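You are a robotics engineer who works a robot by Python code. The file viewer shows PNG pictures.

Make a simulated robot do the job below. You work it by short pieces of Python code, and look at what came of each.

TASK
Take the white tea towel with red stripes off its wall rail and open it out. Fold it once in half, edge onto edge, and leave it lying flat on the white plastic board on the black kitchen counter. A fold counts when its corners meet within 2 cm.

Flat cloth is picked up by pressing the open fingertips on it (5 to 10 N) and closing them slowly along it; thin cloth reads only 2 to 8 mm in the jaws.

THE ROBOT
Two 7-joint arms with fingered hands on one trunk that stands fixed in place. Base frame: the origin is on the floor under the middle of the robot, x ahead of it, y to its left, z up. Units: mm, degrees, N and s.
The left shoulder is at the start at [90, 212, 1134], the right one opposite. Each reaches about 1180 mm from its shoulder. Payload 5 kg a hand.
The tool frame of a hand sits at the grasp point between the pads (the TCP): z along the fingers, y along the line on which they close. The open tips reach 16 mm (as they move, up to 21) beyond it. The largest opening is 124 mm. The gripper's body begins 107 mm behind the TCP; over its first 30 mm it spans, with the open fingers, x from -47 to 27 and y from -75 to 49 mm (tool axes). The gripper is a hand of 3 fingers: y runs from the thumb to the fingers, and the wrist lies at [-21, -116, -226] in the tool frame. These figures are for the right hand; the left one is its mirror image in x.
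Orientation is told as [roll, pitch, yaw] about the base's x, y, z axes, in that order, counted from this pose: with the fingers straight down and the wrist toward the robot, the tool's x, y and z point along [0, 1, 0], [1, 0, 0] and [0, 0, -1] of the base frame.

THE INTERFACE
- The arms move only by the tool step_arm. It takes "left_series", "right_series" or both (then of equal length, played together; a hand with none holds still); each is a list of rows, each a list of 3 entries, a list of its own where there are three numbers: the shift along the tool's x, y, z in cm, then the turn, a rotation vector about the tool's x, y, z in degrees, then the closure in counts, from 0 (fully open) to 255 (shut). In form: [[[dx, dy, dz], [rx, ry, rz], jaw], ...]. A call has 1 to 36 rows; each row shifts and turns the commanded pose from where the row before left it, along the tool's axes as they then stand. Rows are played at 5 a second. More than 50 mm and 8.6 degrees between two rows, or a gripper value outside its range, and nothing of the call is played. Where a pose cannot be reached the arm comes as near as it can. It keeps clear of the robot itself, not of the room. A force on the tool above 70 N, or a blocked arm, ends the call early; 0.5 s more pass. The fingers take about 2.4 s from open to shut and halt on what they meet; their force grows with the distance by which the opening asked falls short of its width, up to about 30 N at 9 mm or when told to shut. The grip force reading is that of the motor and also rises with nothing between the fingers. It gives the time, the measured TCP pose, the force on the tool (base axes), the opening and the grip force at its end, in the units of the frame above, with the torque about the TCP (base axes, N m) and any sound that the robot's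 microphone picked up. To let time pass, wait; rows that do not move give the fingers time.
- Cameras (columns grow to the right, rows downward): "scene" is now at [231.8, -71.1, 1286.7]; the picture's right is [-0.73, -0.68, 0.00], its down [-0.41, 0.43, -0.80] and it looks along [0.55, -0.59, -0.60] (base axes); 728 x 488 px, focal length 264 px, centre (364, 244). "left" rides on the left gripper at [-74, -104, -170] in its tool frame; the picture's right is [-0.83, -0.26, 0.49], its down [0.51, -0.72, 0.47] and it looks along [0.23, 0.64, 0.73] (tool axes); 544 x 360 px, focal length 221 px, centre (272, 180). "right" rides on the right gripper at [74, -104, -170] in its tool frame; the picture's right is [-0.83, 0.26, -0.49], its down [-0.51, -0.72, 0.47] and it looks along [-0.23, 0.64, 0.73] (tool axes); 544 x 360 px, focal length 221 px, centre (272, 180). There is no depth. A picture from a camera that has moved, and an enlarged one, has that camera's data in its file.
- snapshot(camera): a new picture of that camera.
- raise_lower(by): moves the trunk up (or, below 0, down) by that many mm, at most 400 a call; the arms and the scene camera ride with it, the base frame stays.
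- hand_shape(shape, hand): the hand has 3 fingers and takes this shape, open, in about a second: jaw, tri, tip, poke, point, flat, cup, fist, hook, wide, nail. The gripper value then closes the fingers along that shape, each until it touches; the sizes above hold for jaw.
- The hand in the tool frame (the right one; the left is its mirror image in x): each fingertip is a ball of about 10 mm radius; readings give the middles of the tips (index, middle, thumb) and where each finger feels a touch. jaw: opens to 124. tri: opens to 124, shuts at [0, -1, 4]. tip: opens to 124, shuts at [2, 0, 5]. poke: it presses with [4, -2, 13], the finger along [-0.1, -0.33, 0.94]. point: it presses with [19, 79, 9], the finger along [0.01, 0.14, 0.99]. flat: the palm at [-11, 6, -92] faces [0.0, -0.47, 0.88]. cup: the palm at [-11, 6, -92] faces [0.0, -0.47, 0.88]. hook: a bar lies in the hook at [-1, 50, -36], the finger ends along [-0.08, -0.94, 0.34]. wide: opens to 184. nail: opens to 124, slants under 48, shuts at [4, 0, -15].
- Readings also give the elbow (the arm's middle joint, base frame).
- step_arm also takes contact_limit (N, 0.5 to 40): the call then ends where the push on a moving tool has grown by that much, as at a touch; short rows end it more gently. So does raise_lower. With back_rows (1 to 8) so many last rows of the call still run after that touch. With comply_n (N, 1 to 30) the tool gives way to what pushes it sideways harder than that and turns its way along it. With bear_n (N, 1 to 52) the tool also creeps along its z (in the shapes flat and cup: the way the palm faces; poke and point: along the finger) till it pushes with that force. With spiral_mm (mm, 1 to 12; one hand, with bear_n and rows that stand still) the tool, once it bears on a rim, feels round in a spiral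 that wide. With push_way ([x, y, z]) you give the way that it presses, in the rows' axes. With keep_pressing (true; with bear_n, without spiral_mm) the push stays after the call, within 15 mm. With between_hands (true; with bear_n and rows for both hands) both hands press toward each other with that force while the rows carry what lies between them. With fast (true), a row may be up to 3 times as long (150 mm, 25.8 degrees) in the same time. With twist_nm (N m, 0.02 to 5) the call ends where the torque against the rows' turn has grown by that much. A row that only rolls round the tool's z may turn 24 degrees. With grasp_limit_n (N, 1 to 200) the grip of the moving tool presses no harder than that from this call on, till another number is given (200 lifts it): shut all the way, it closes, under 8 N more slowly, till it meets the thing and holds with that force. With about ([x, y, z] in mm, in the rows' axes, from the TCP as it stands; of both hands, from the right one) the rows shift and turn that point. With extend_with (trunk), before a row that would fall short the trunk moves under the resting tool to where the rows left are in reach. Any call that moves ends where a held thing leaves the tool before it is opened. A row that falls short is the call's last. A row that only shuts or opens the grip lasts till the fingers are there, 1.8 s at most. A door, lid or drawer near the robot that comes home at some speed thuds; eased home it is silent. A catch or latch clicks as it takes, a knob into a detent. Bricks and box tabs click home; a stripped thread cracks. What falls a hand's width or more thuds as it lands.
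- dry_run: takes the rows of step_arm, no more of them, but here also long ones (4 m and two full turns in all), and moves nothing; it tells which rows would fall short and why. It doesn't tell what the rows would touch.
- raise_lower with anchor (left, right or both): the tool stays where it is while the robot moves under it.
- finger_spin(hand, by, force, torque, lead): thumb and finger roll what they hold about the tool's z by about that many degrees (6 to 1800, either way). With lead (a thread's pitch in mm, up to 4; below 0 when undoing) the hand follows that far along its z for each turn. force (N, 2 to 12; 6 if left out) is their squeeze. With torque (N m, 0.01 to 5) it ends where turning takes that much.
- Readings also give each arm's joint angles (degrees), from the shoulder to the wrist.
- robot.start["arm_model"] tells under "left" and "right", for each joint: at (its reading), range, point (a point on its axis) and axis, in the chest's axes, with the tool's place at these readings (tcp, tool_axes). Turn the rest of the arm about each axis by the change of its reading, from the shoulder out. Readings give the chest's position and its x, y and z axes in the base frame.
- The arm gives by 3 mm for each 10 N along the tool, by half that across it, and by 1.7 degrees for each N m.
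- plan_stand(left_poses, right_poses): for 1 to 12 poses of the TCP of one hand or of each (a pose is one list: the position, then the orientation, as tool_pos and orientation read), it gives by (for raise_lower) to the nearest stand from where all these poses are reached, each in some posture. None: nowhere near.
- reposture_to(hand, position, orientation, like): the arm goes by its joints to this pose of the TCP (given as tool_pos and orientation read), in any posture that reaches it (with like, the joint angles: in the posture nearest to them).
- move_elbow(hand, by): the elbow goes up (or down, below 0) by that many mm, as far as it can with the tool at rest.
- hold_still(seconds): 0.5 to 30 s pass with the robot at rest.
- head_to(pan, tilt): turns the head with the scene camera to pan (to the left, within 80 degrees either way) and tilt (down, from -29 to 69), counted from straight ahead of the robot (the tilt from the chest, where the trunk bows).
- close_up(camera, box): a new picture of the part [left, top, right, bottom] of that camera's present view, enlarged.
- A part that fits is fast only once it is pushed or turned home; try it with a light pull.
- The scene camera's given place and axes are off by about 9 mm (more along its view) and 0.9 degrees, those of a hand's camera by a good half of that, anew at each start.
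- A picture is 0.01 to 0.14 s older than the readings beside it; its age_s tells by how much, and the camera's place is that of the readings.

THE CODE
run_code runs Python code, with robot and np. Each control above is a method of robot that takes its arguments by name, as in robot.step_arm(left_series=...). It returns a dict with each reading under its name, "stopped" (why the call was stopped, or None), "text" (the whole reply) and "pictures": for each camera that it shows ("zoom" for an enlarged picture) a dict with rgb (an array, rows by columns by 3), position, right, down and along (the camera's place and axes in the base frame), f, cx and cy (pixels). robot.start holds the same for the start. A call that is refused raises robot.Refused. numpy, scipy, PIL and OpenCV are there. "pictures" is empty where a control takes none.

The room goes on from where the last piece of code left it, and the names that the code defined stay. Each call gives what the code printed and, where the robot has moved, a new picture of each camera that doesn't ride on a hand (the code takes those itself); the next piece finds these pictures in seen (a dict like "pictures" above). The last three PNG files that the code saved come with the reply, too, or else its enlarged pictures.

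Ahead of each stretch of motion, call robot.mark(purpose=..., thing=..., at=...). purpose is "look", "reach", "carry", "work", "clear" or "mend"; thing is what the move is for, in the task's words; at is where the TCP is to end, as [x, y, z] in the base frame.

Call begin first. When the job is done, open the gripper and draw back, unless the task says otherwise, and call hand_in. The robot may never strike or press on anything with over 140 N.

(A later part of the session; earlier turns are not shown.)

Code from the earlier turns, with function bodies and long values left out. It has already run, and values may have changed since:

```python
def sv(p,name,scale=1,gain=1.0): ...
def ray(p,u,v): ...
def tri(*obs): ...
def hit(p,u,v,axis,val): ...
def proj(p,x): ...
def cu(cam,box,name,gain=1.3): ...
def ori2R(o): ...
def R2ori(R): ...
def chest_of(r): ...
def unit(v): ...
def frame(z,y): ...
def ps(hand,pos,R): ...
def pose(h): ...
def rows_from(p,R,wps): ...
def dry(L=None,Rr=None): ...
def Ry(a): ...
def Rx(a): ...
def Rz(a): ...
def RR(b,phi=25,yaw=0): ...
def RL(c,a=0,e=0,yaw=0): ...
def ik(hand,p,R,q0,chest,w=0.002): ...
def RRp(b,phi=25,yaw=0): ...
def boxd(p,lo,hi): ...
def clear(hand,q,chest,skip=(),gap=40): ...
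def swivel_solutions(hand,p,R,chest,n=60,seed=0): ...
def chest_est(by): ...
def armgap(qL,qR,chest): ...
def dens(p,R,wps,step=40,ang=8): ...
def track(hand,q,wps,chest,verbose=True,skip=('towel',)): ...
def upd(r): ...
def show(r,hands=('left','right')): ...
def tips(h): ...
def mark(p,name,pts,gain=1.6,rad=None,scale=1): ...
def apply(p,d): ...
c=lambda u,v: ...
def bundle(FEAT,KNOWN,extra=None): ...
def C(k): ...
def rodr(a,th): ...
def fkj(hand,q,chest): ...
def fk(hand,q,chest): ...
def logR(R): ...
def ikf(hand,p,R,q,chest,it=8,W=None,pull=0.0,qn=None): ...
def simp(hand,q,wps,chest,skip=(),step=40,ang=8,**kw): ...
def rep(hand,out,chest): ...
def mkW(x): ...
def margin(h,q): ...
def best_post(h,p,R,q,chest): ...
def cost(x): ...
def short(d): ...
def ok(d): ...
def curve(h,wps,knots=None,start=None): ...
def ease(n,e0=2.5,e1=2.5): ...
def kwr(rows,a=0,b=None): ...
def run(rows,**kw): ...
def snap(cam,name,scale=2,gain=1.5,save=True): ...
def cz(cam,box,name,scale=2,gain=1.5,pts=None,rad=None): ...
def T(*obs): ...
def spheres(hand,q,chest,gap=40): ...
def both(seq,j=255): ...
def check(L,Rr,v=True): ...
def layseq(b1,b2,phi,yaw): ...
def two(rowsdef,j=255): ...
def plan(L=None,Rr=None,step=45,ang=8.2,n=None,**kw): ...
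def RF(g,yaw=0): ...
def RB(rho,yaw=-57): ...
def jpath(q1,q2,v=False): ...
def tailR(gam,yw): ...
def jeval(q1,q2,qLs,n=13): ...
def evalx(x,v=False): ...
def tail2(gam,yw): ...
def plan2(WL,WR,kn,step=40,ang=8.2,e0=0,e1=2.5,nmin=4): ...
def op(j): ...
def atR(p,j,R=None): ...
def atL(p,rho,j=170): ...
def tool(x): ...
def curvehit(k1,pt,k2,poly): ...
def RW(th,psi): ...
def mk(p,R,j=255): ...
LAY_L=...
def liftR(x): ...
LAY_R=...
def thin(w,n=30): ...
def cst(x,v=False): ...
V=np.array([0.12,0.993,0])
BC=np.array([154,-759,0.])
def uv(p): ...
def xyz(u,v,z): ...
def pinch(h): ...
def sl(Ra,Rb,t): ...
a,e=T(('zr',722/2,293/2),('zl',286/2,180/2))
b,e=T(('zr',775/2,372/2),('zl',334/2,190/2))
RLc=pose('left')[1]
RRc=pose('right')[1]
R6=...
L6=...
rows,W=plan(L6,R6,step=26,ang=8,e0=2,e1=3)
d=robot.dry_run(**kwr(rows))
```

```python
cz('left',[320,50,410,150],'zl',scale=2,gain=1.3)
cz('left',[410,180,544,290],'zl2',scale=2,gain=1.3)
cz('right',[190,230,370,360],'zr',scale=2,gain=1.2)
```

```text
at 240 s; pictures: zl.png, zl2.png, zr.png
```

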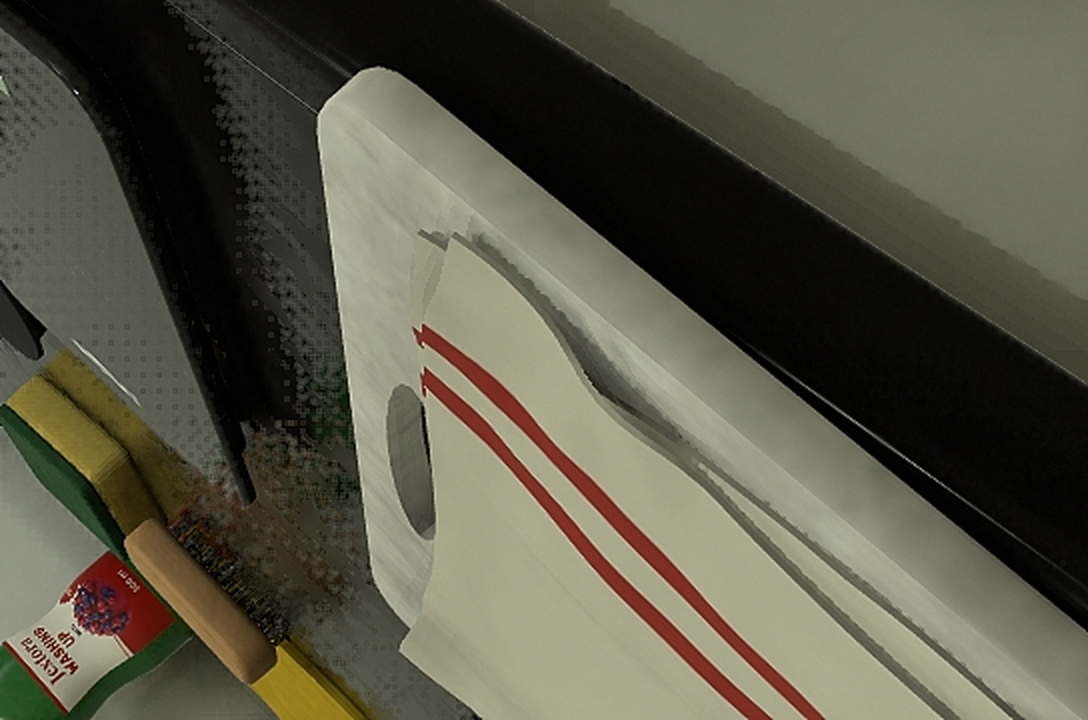

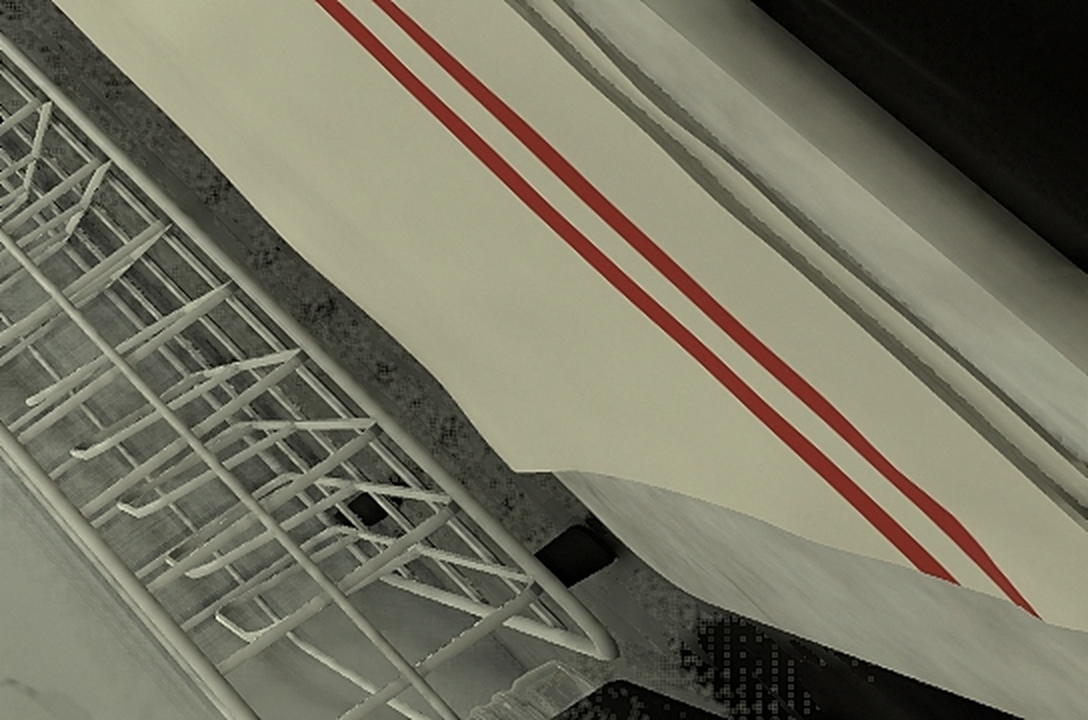

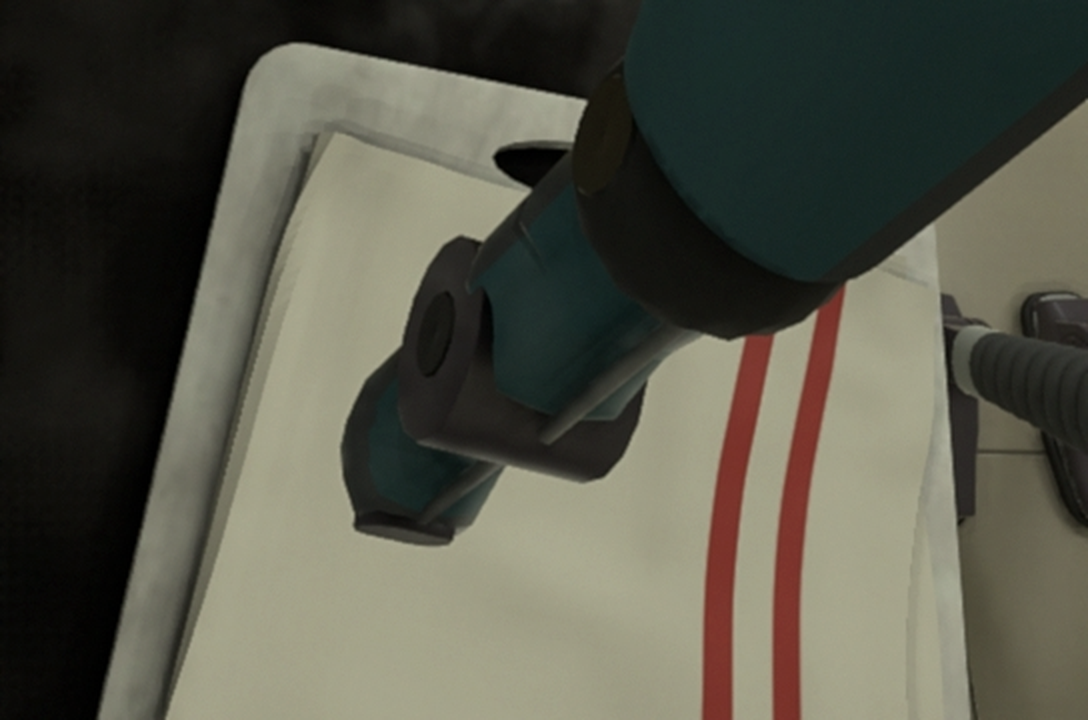

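```python
print('fold far end',[uv(T(('zl2',515/2,470/2),('zs',863/2,369/2))[0])],T(('zl2',515/2,470/2),('zs',863/2,369/2))[1])
a,e=T(('zl',401/2,651/2),('zr',333/2,132/2));print('fold near end',uv(a),e)
for p in [(168,715),(230,440),(100,715)]: print(p,uv(hit(C('zr'),p[0]/2,p[1]/2,2,868 if p[0]>110 else 860)))
# near corners: rays of this view against the earlier triangulation
for n,q,px in [('under',xyz(-161.6,113,864.6),(420,233)),('top',xyz(-151.4,123.9,865.8),(454,235))]:
    o,d=ray(C('zl'),px[0]/2,px[1]/2);d=d/np.linalg.norm(d);w=q-o;print(n,'off ray',(w-(w@d)*d).round(1))
cz('right',[335,262,365,292],'zr3',scale=2,gain=1.2)
cz('scene',[378,268,402,288],'zs3',scale=2,gain=1.3)
cz('left',[340,70,375,100],'zl3',scale=2,gain=1.3)
```

```text
fold far end [array([ 140.7, -120.3,  869.5])] [0.9, 0.9]
fold near end [-162.8 -102.   872.8] [0.6, 0.6]
(168, 715) [ -10.1 -114.2  868. ]
(230, 440) [ -72.8 -113.5  868. ]
(100, 715) [  -7.4 -131.   860. ]
under off ray [ 0.3 -1.2  2.3]
top off ray [ 0.1 -1.2  2.6]
at 244 s; pictures: zr3.png, zs3.png, zl3.png
```

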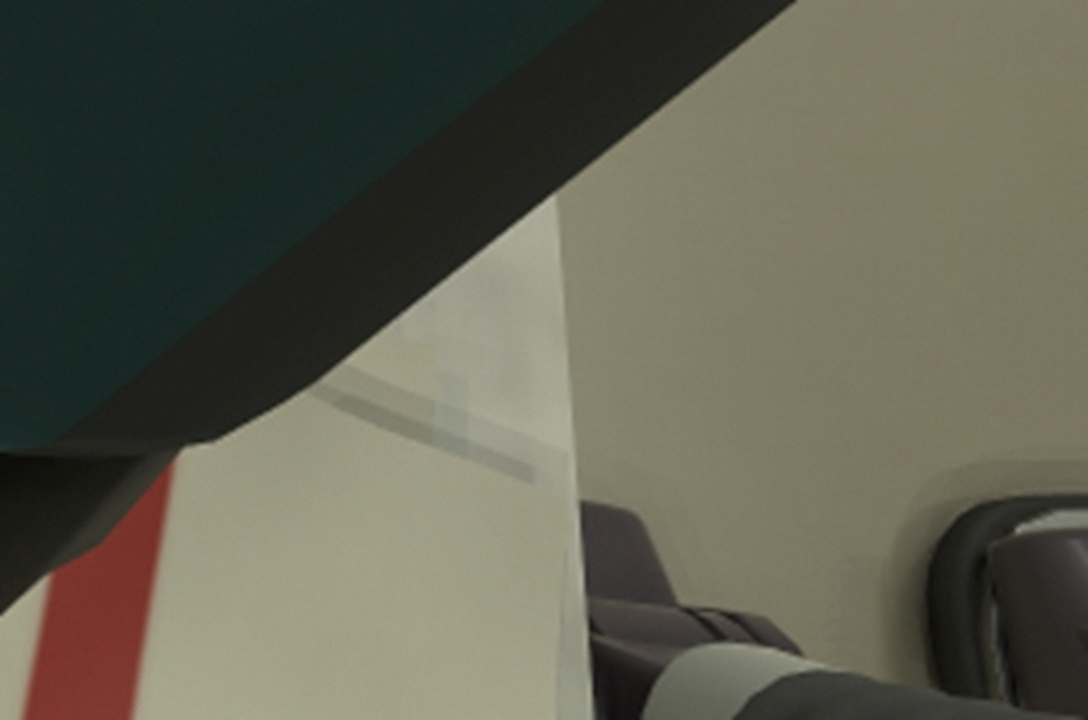

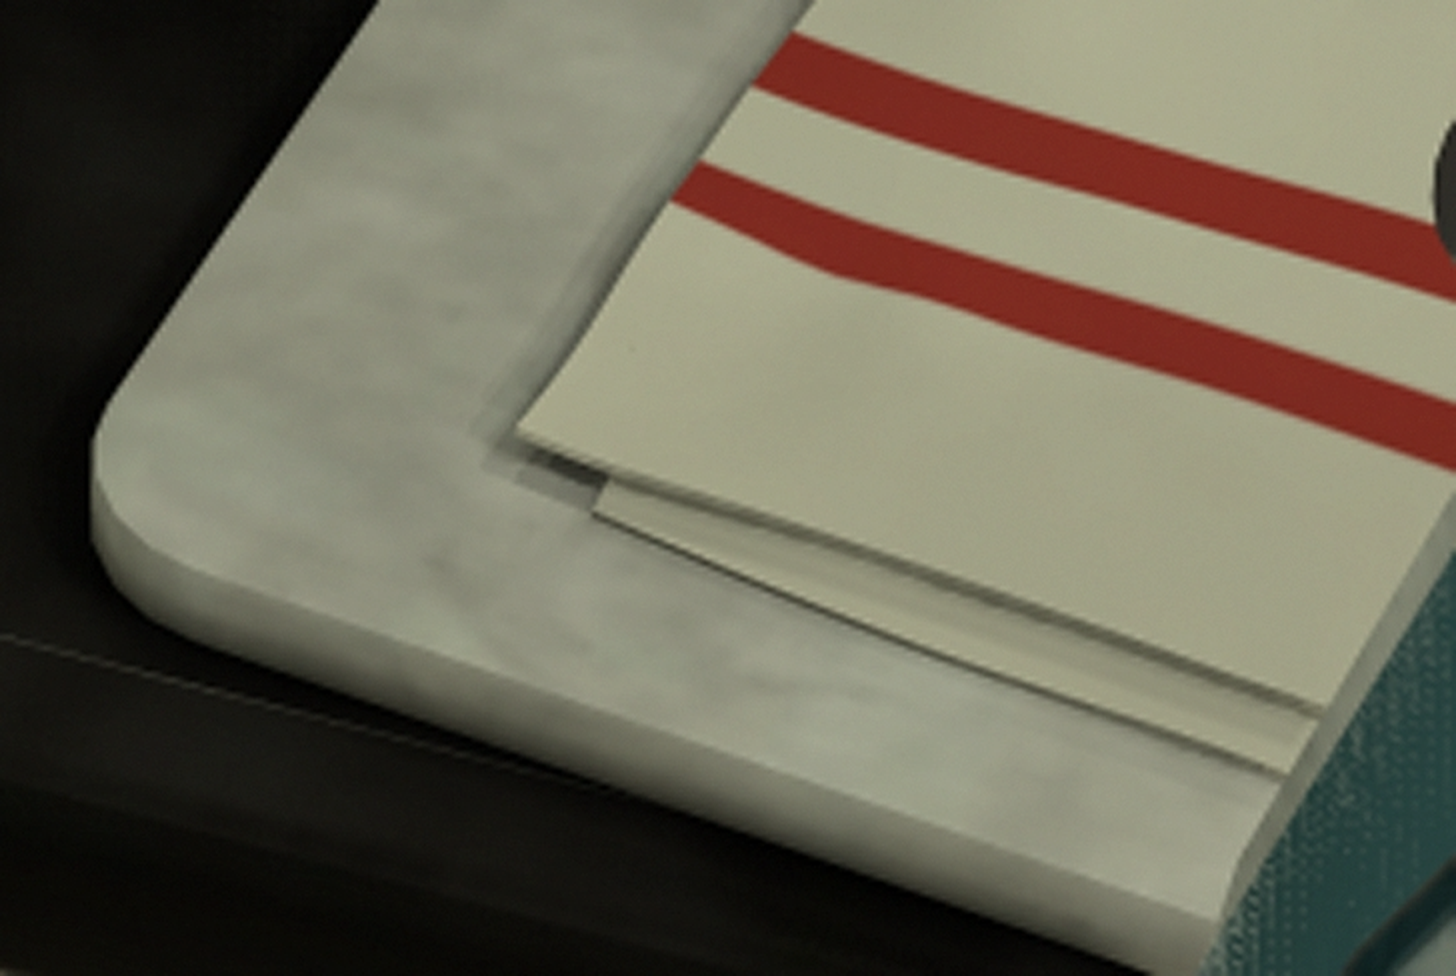

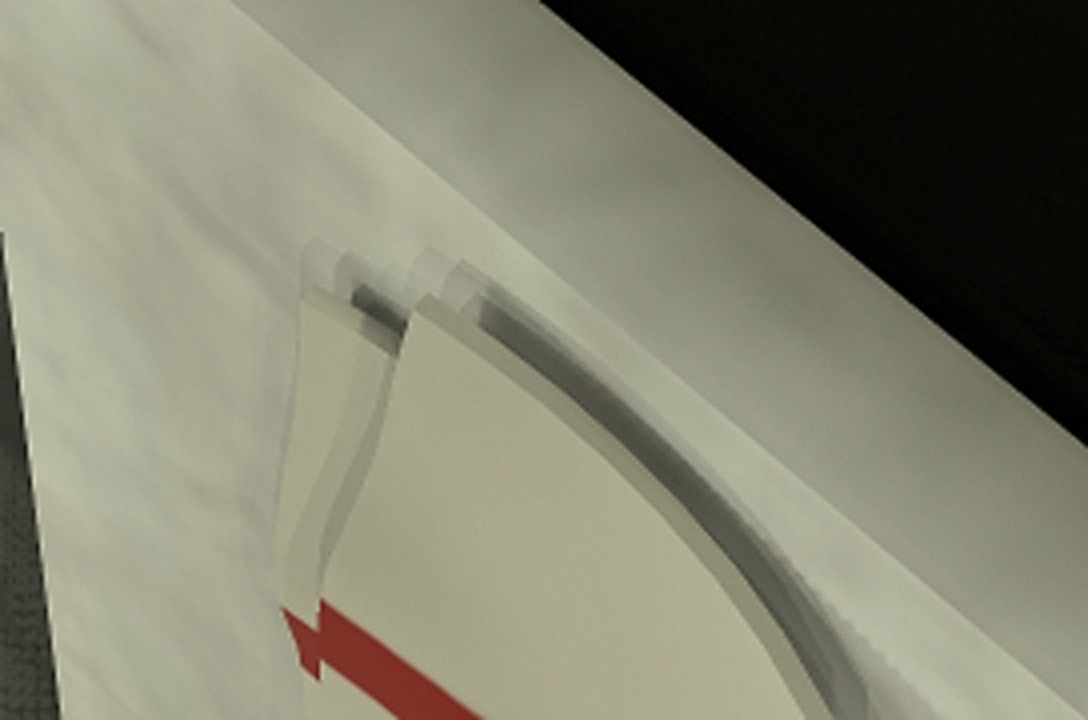

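```python
a,e1=T(('zr3',437/2,342/2),('zl3',305/2,292/2));b,e2=T(('zr3',565/2,497/2),('zl3',423/2,299/2))
print(uv(a),uv(b),e1,e2,np.linalg.norm(a-b))
for zt in(863,865,868,871):
    a=hit(C('zs3'),517/2,428/2,2,zt);b=hit(C('zs3'),593/2,513/2,2,862);print(zt,uv(a),uv(b),np.linalg.norm(a-b).round(1))
```

```text
[-162.7  112.9  861.5] [-152.3  123.7  862.2] [0.5, 0.5] [0.4, 0.4] 14.94690603436041
863 [147.2  99.6 863. ] [136.2 106.1 862. ] 12.9
865 [146.5 101.5 865. ] [136.2 106.1 862. ] 11.7
868 [145.3 104.3 868. ] [136.2 106.1 862. ] 11.0
871 [144.1 107.1 871. ] [136.2 106.1 862. ] 12.0
at 244 s; pictures: none, as the robot has not moved
```

Request:
hand_in()

```text
Handed in.
```

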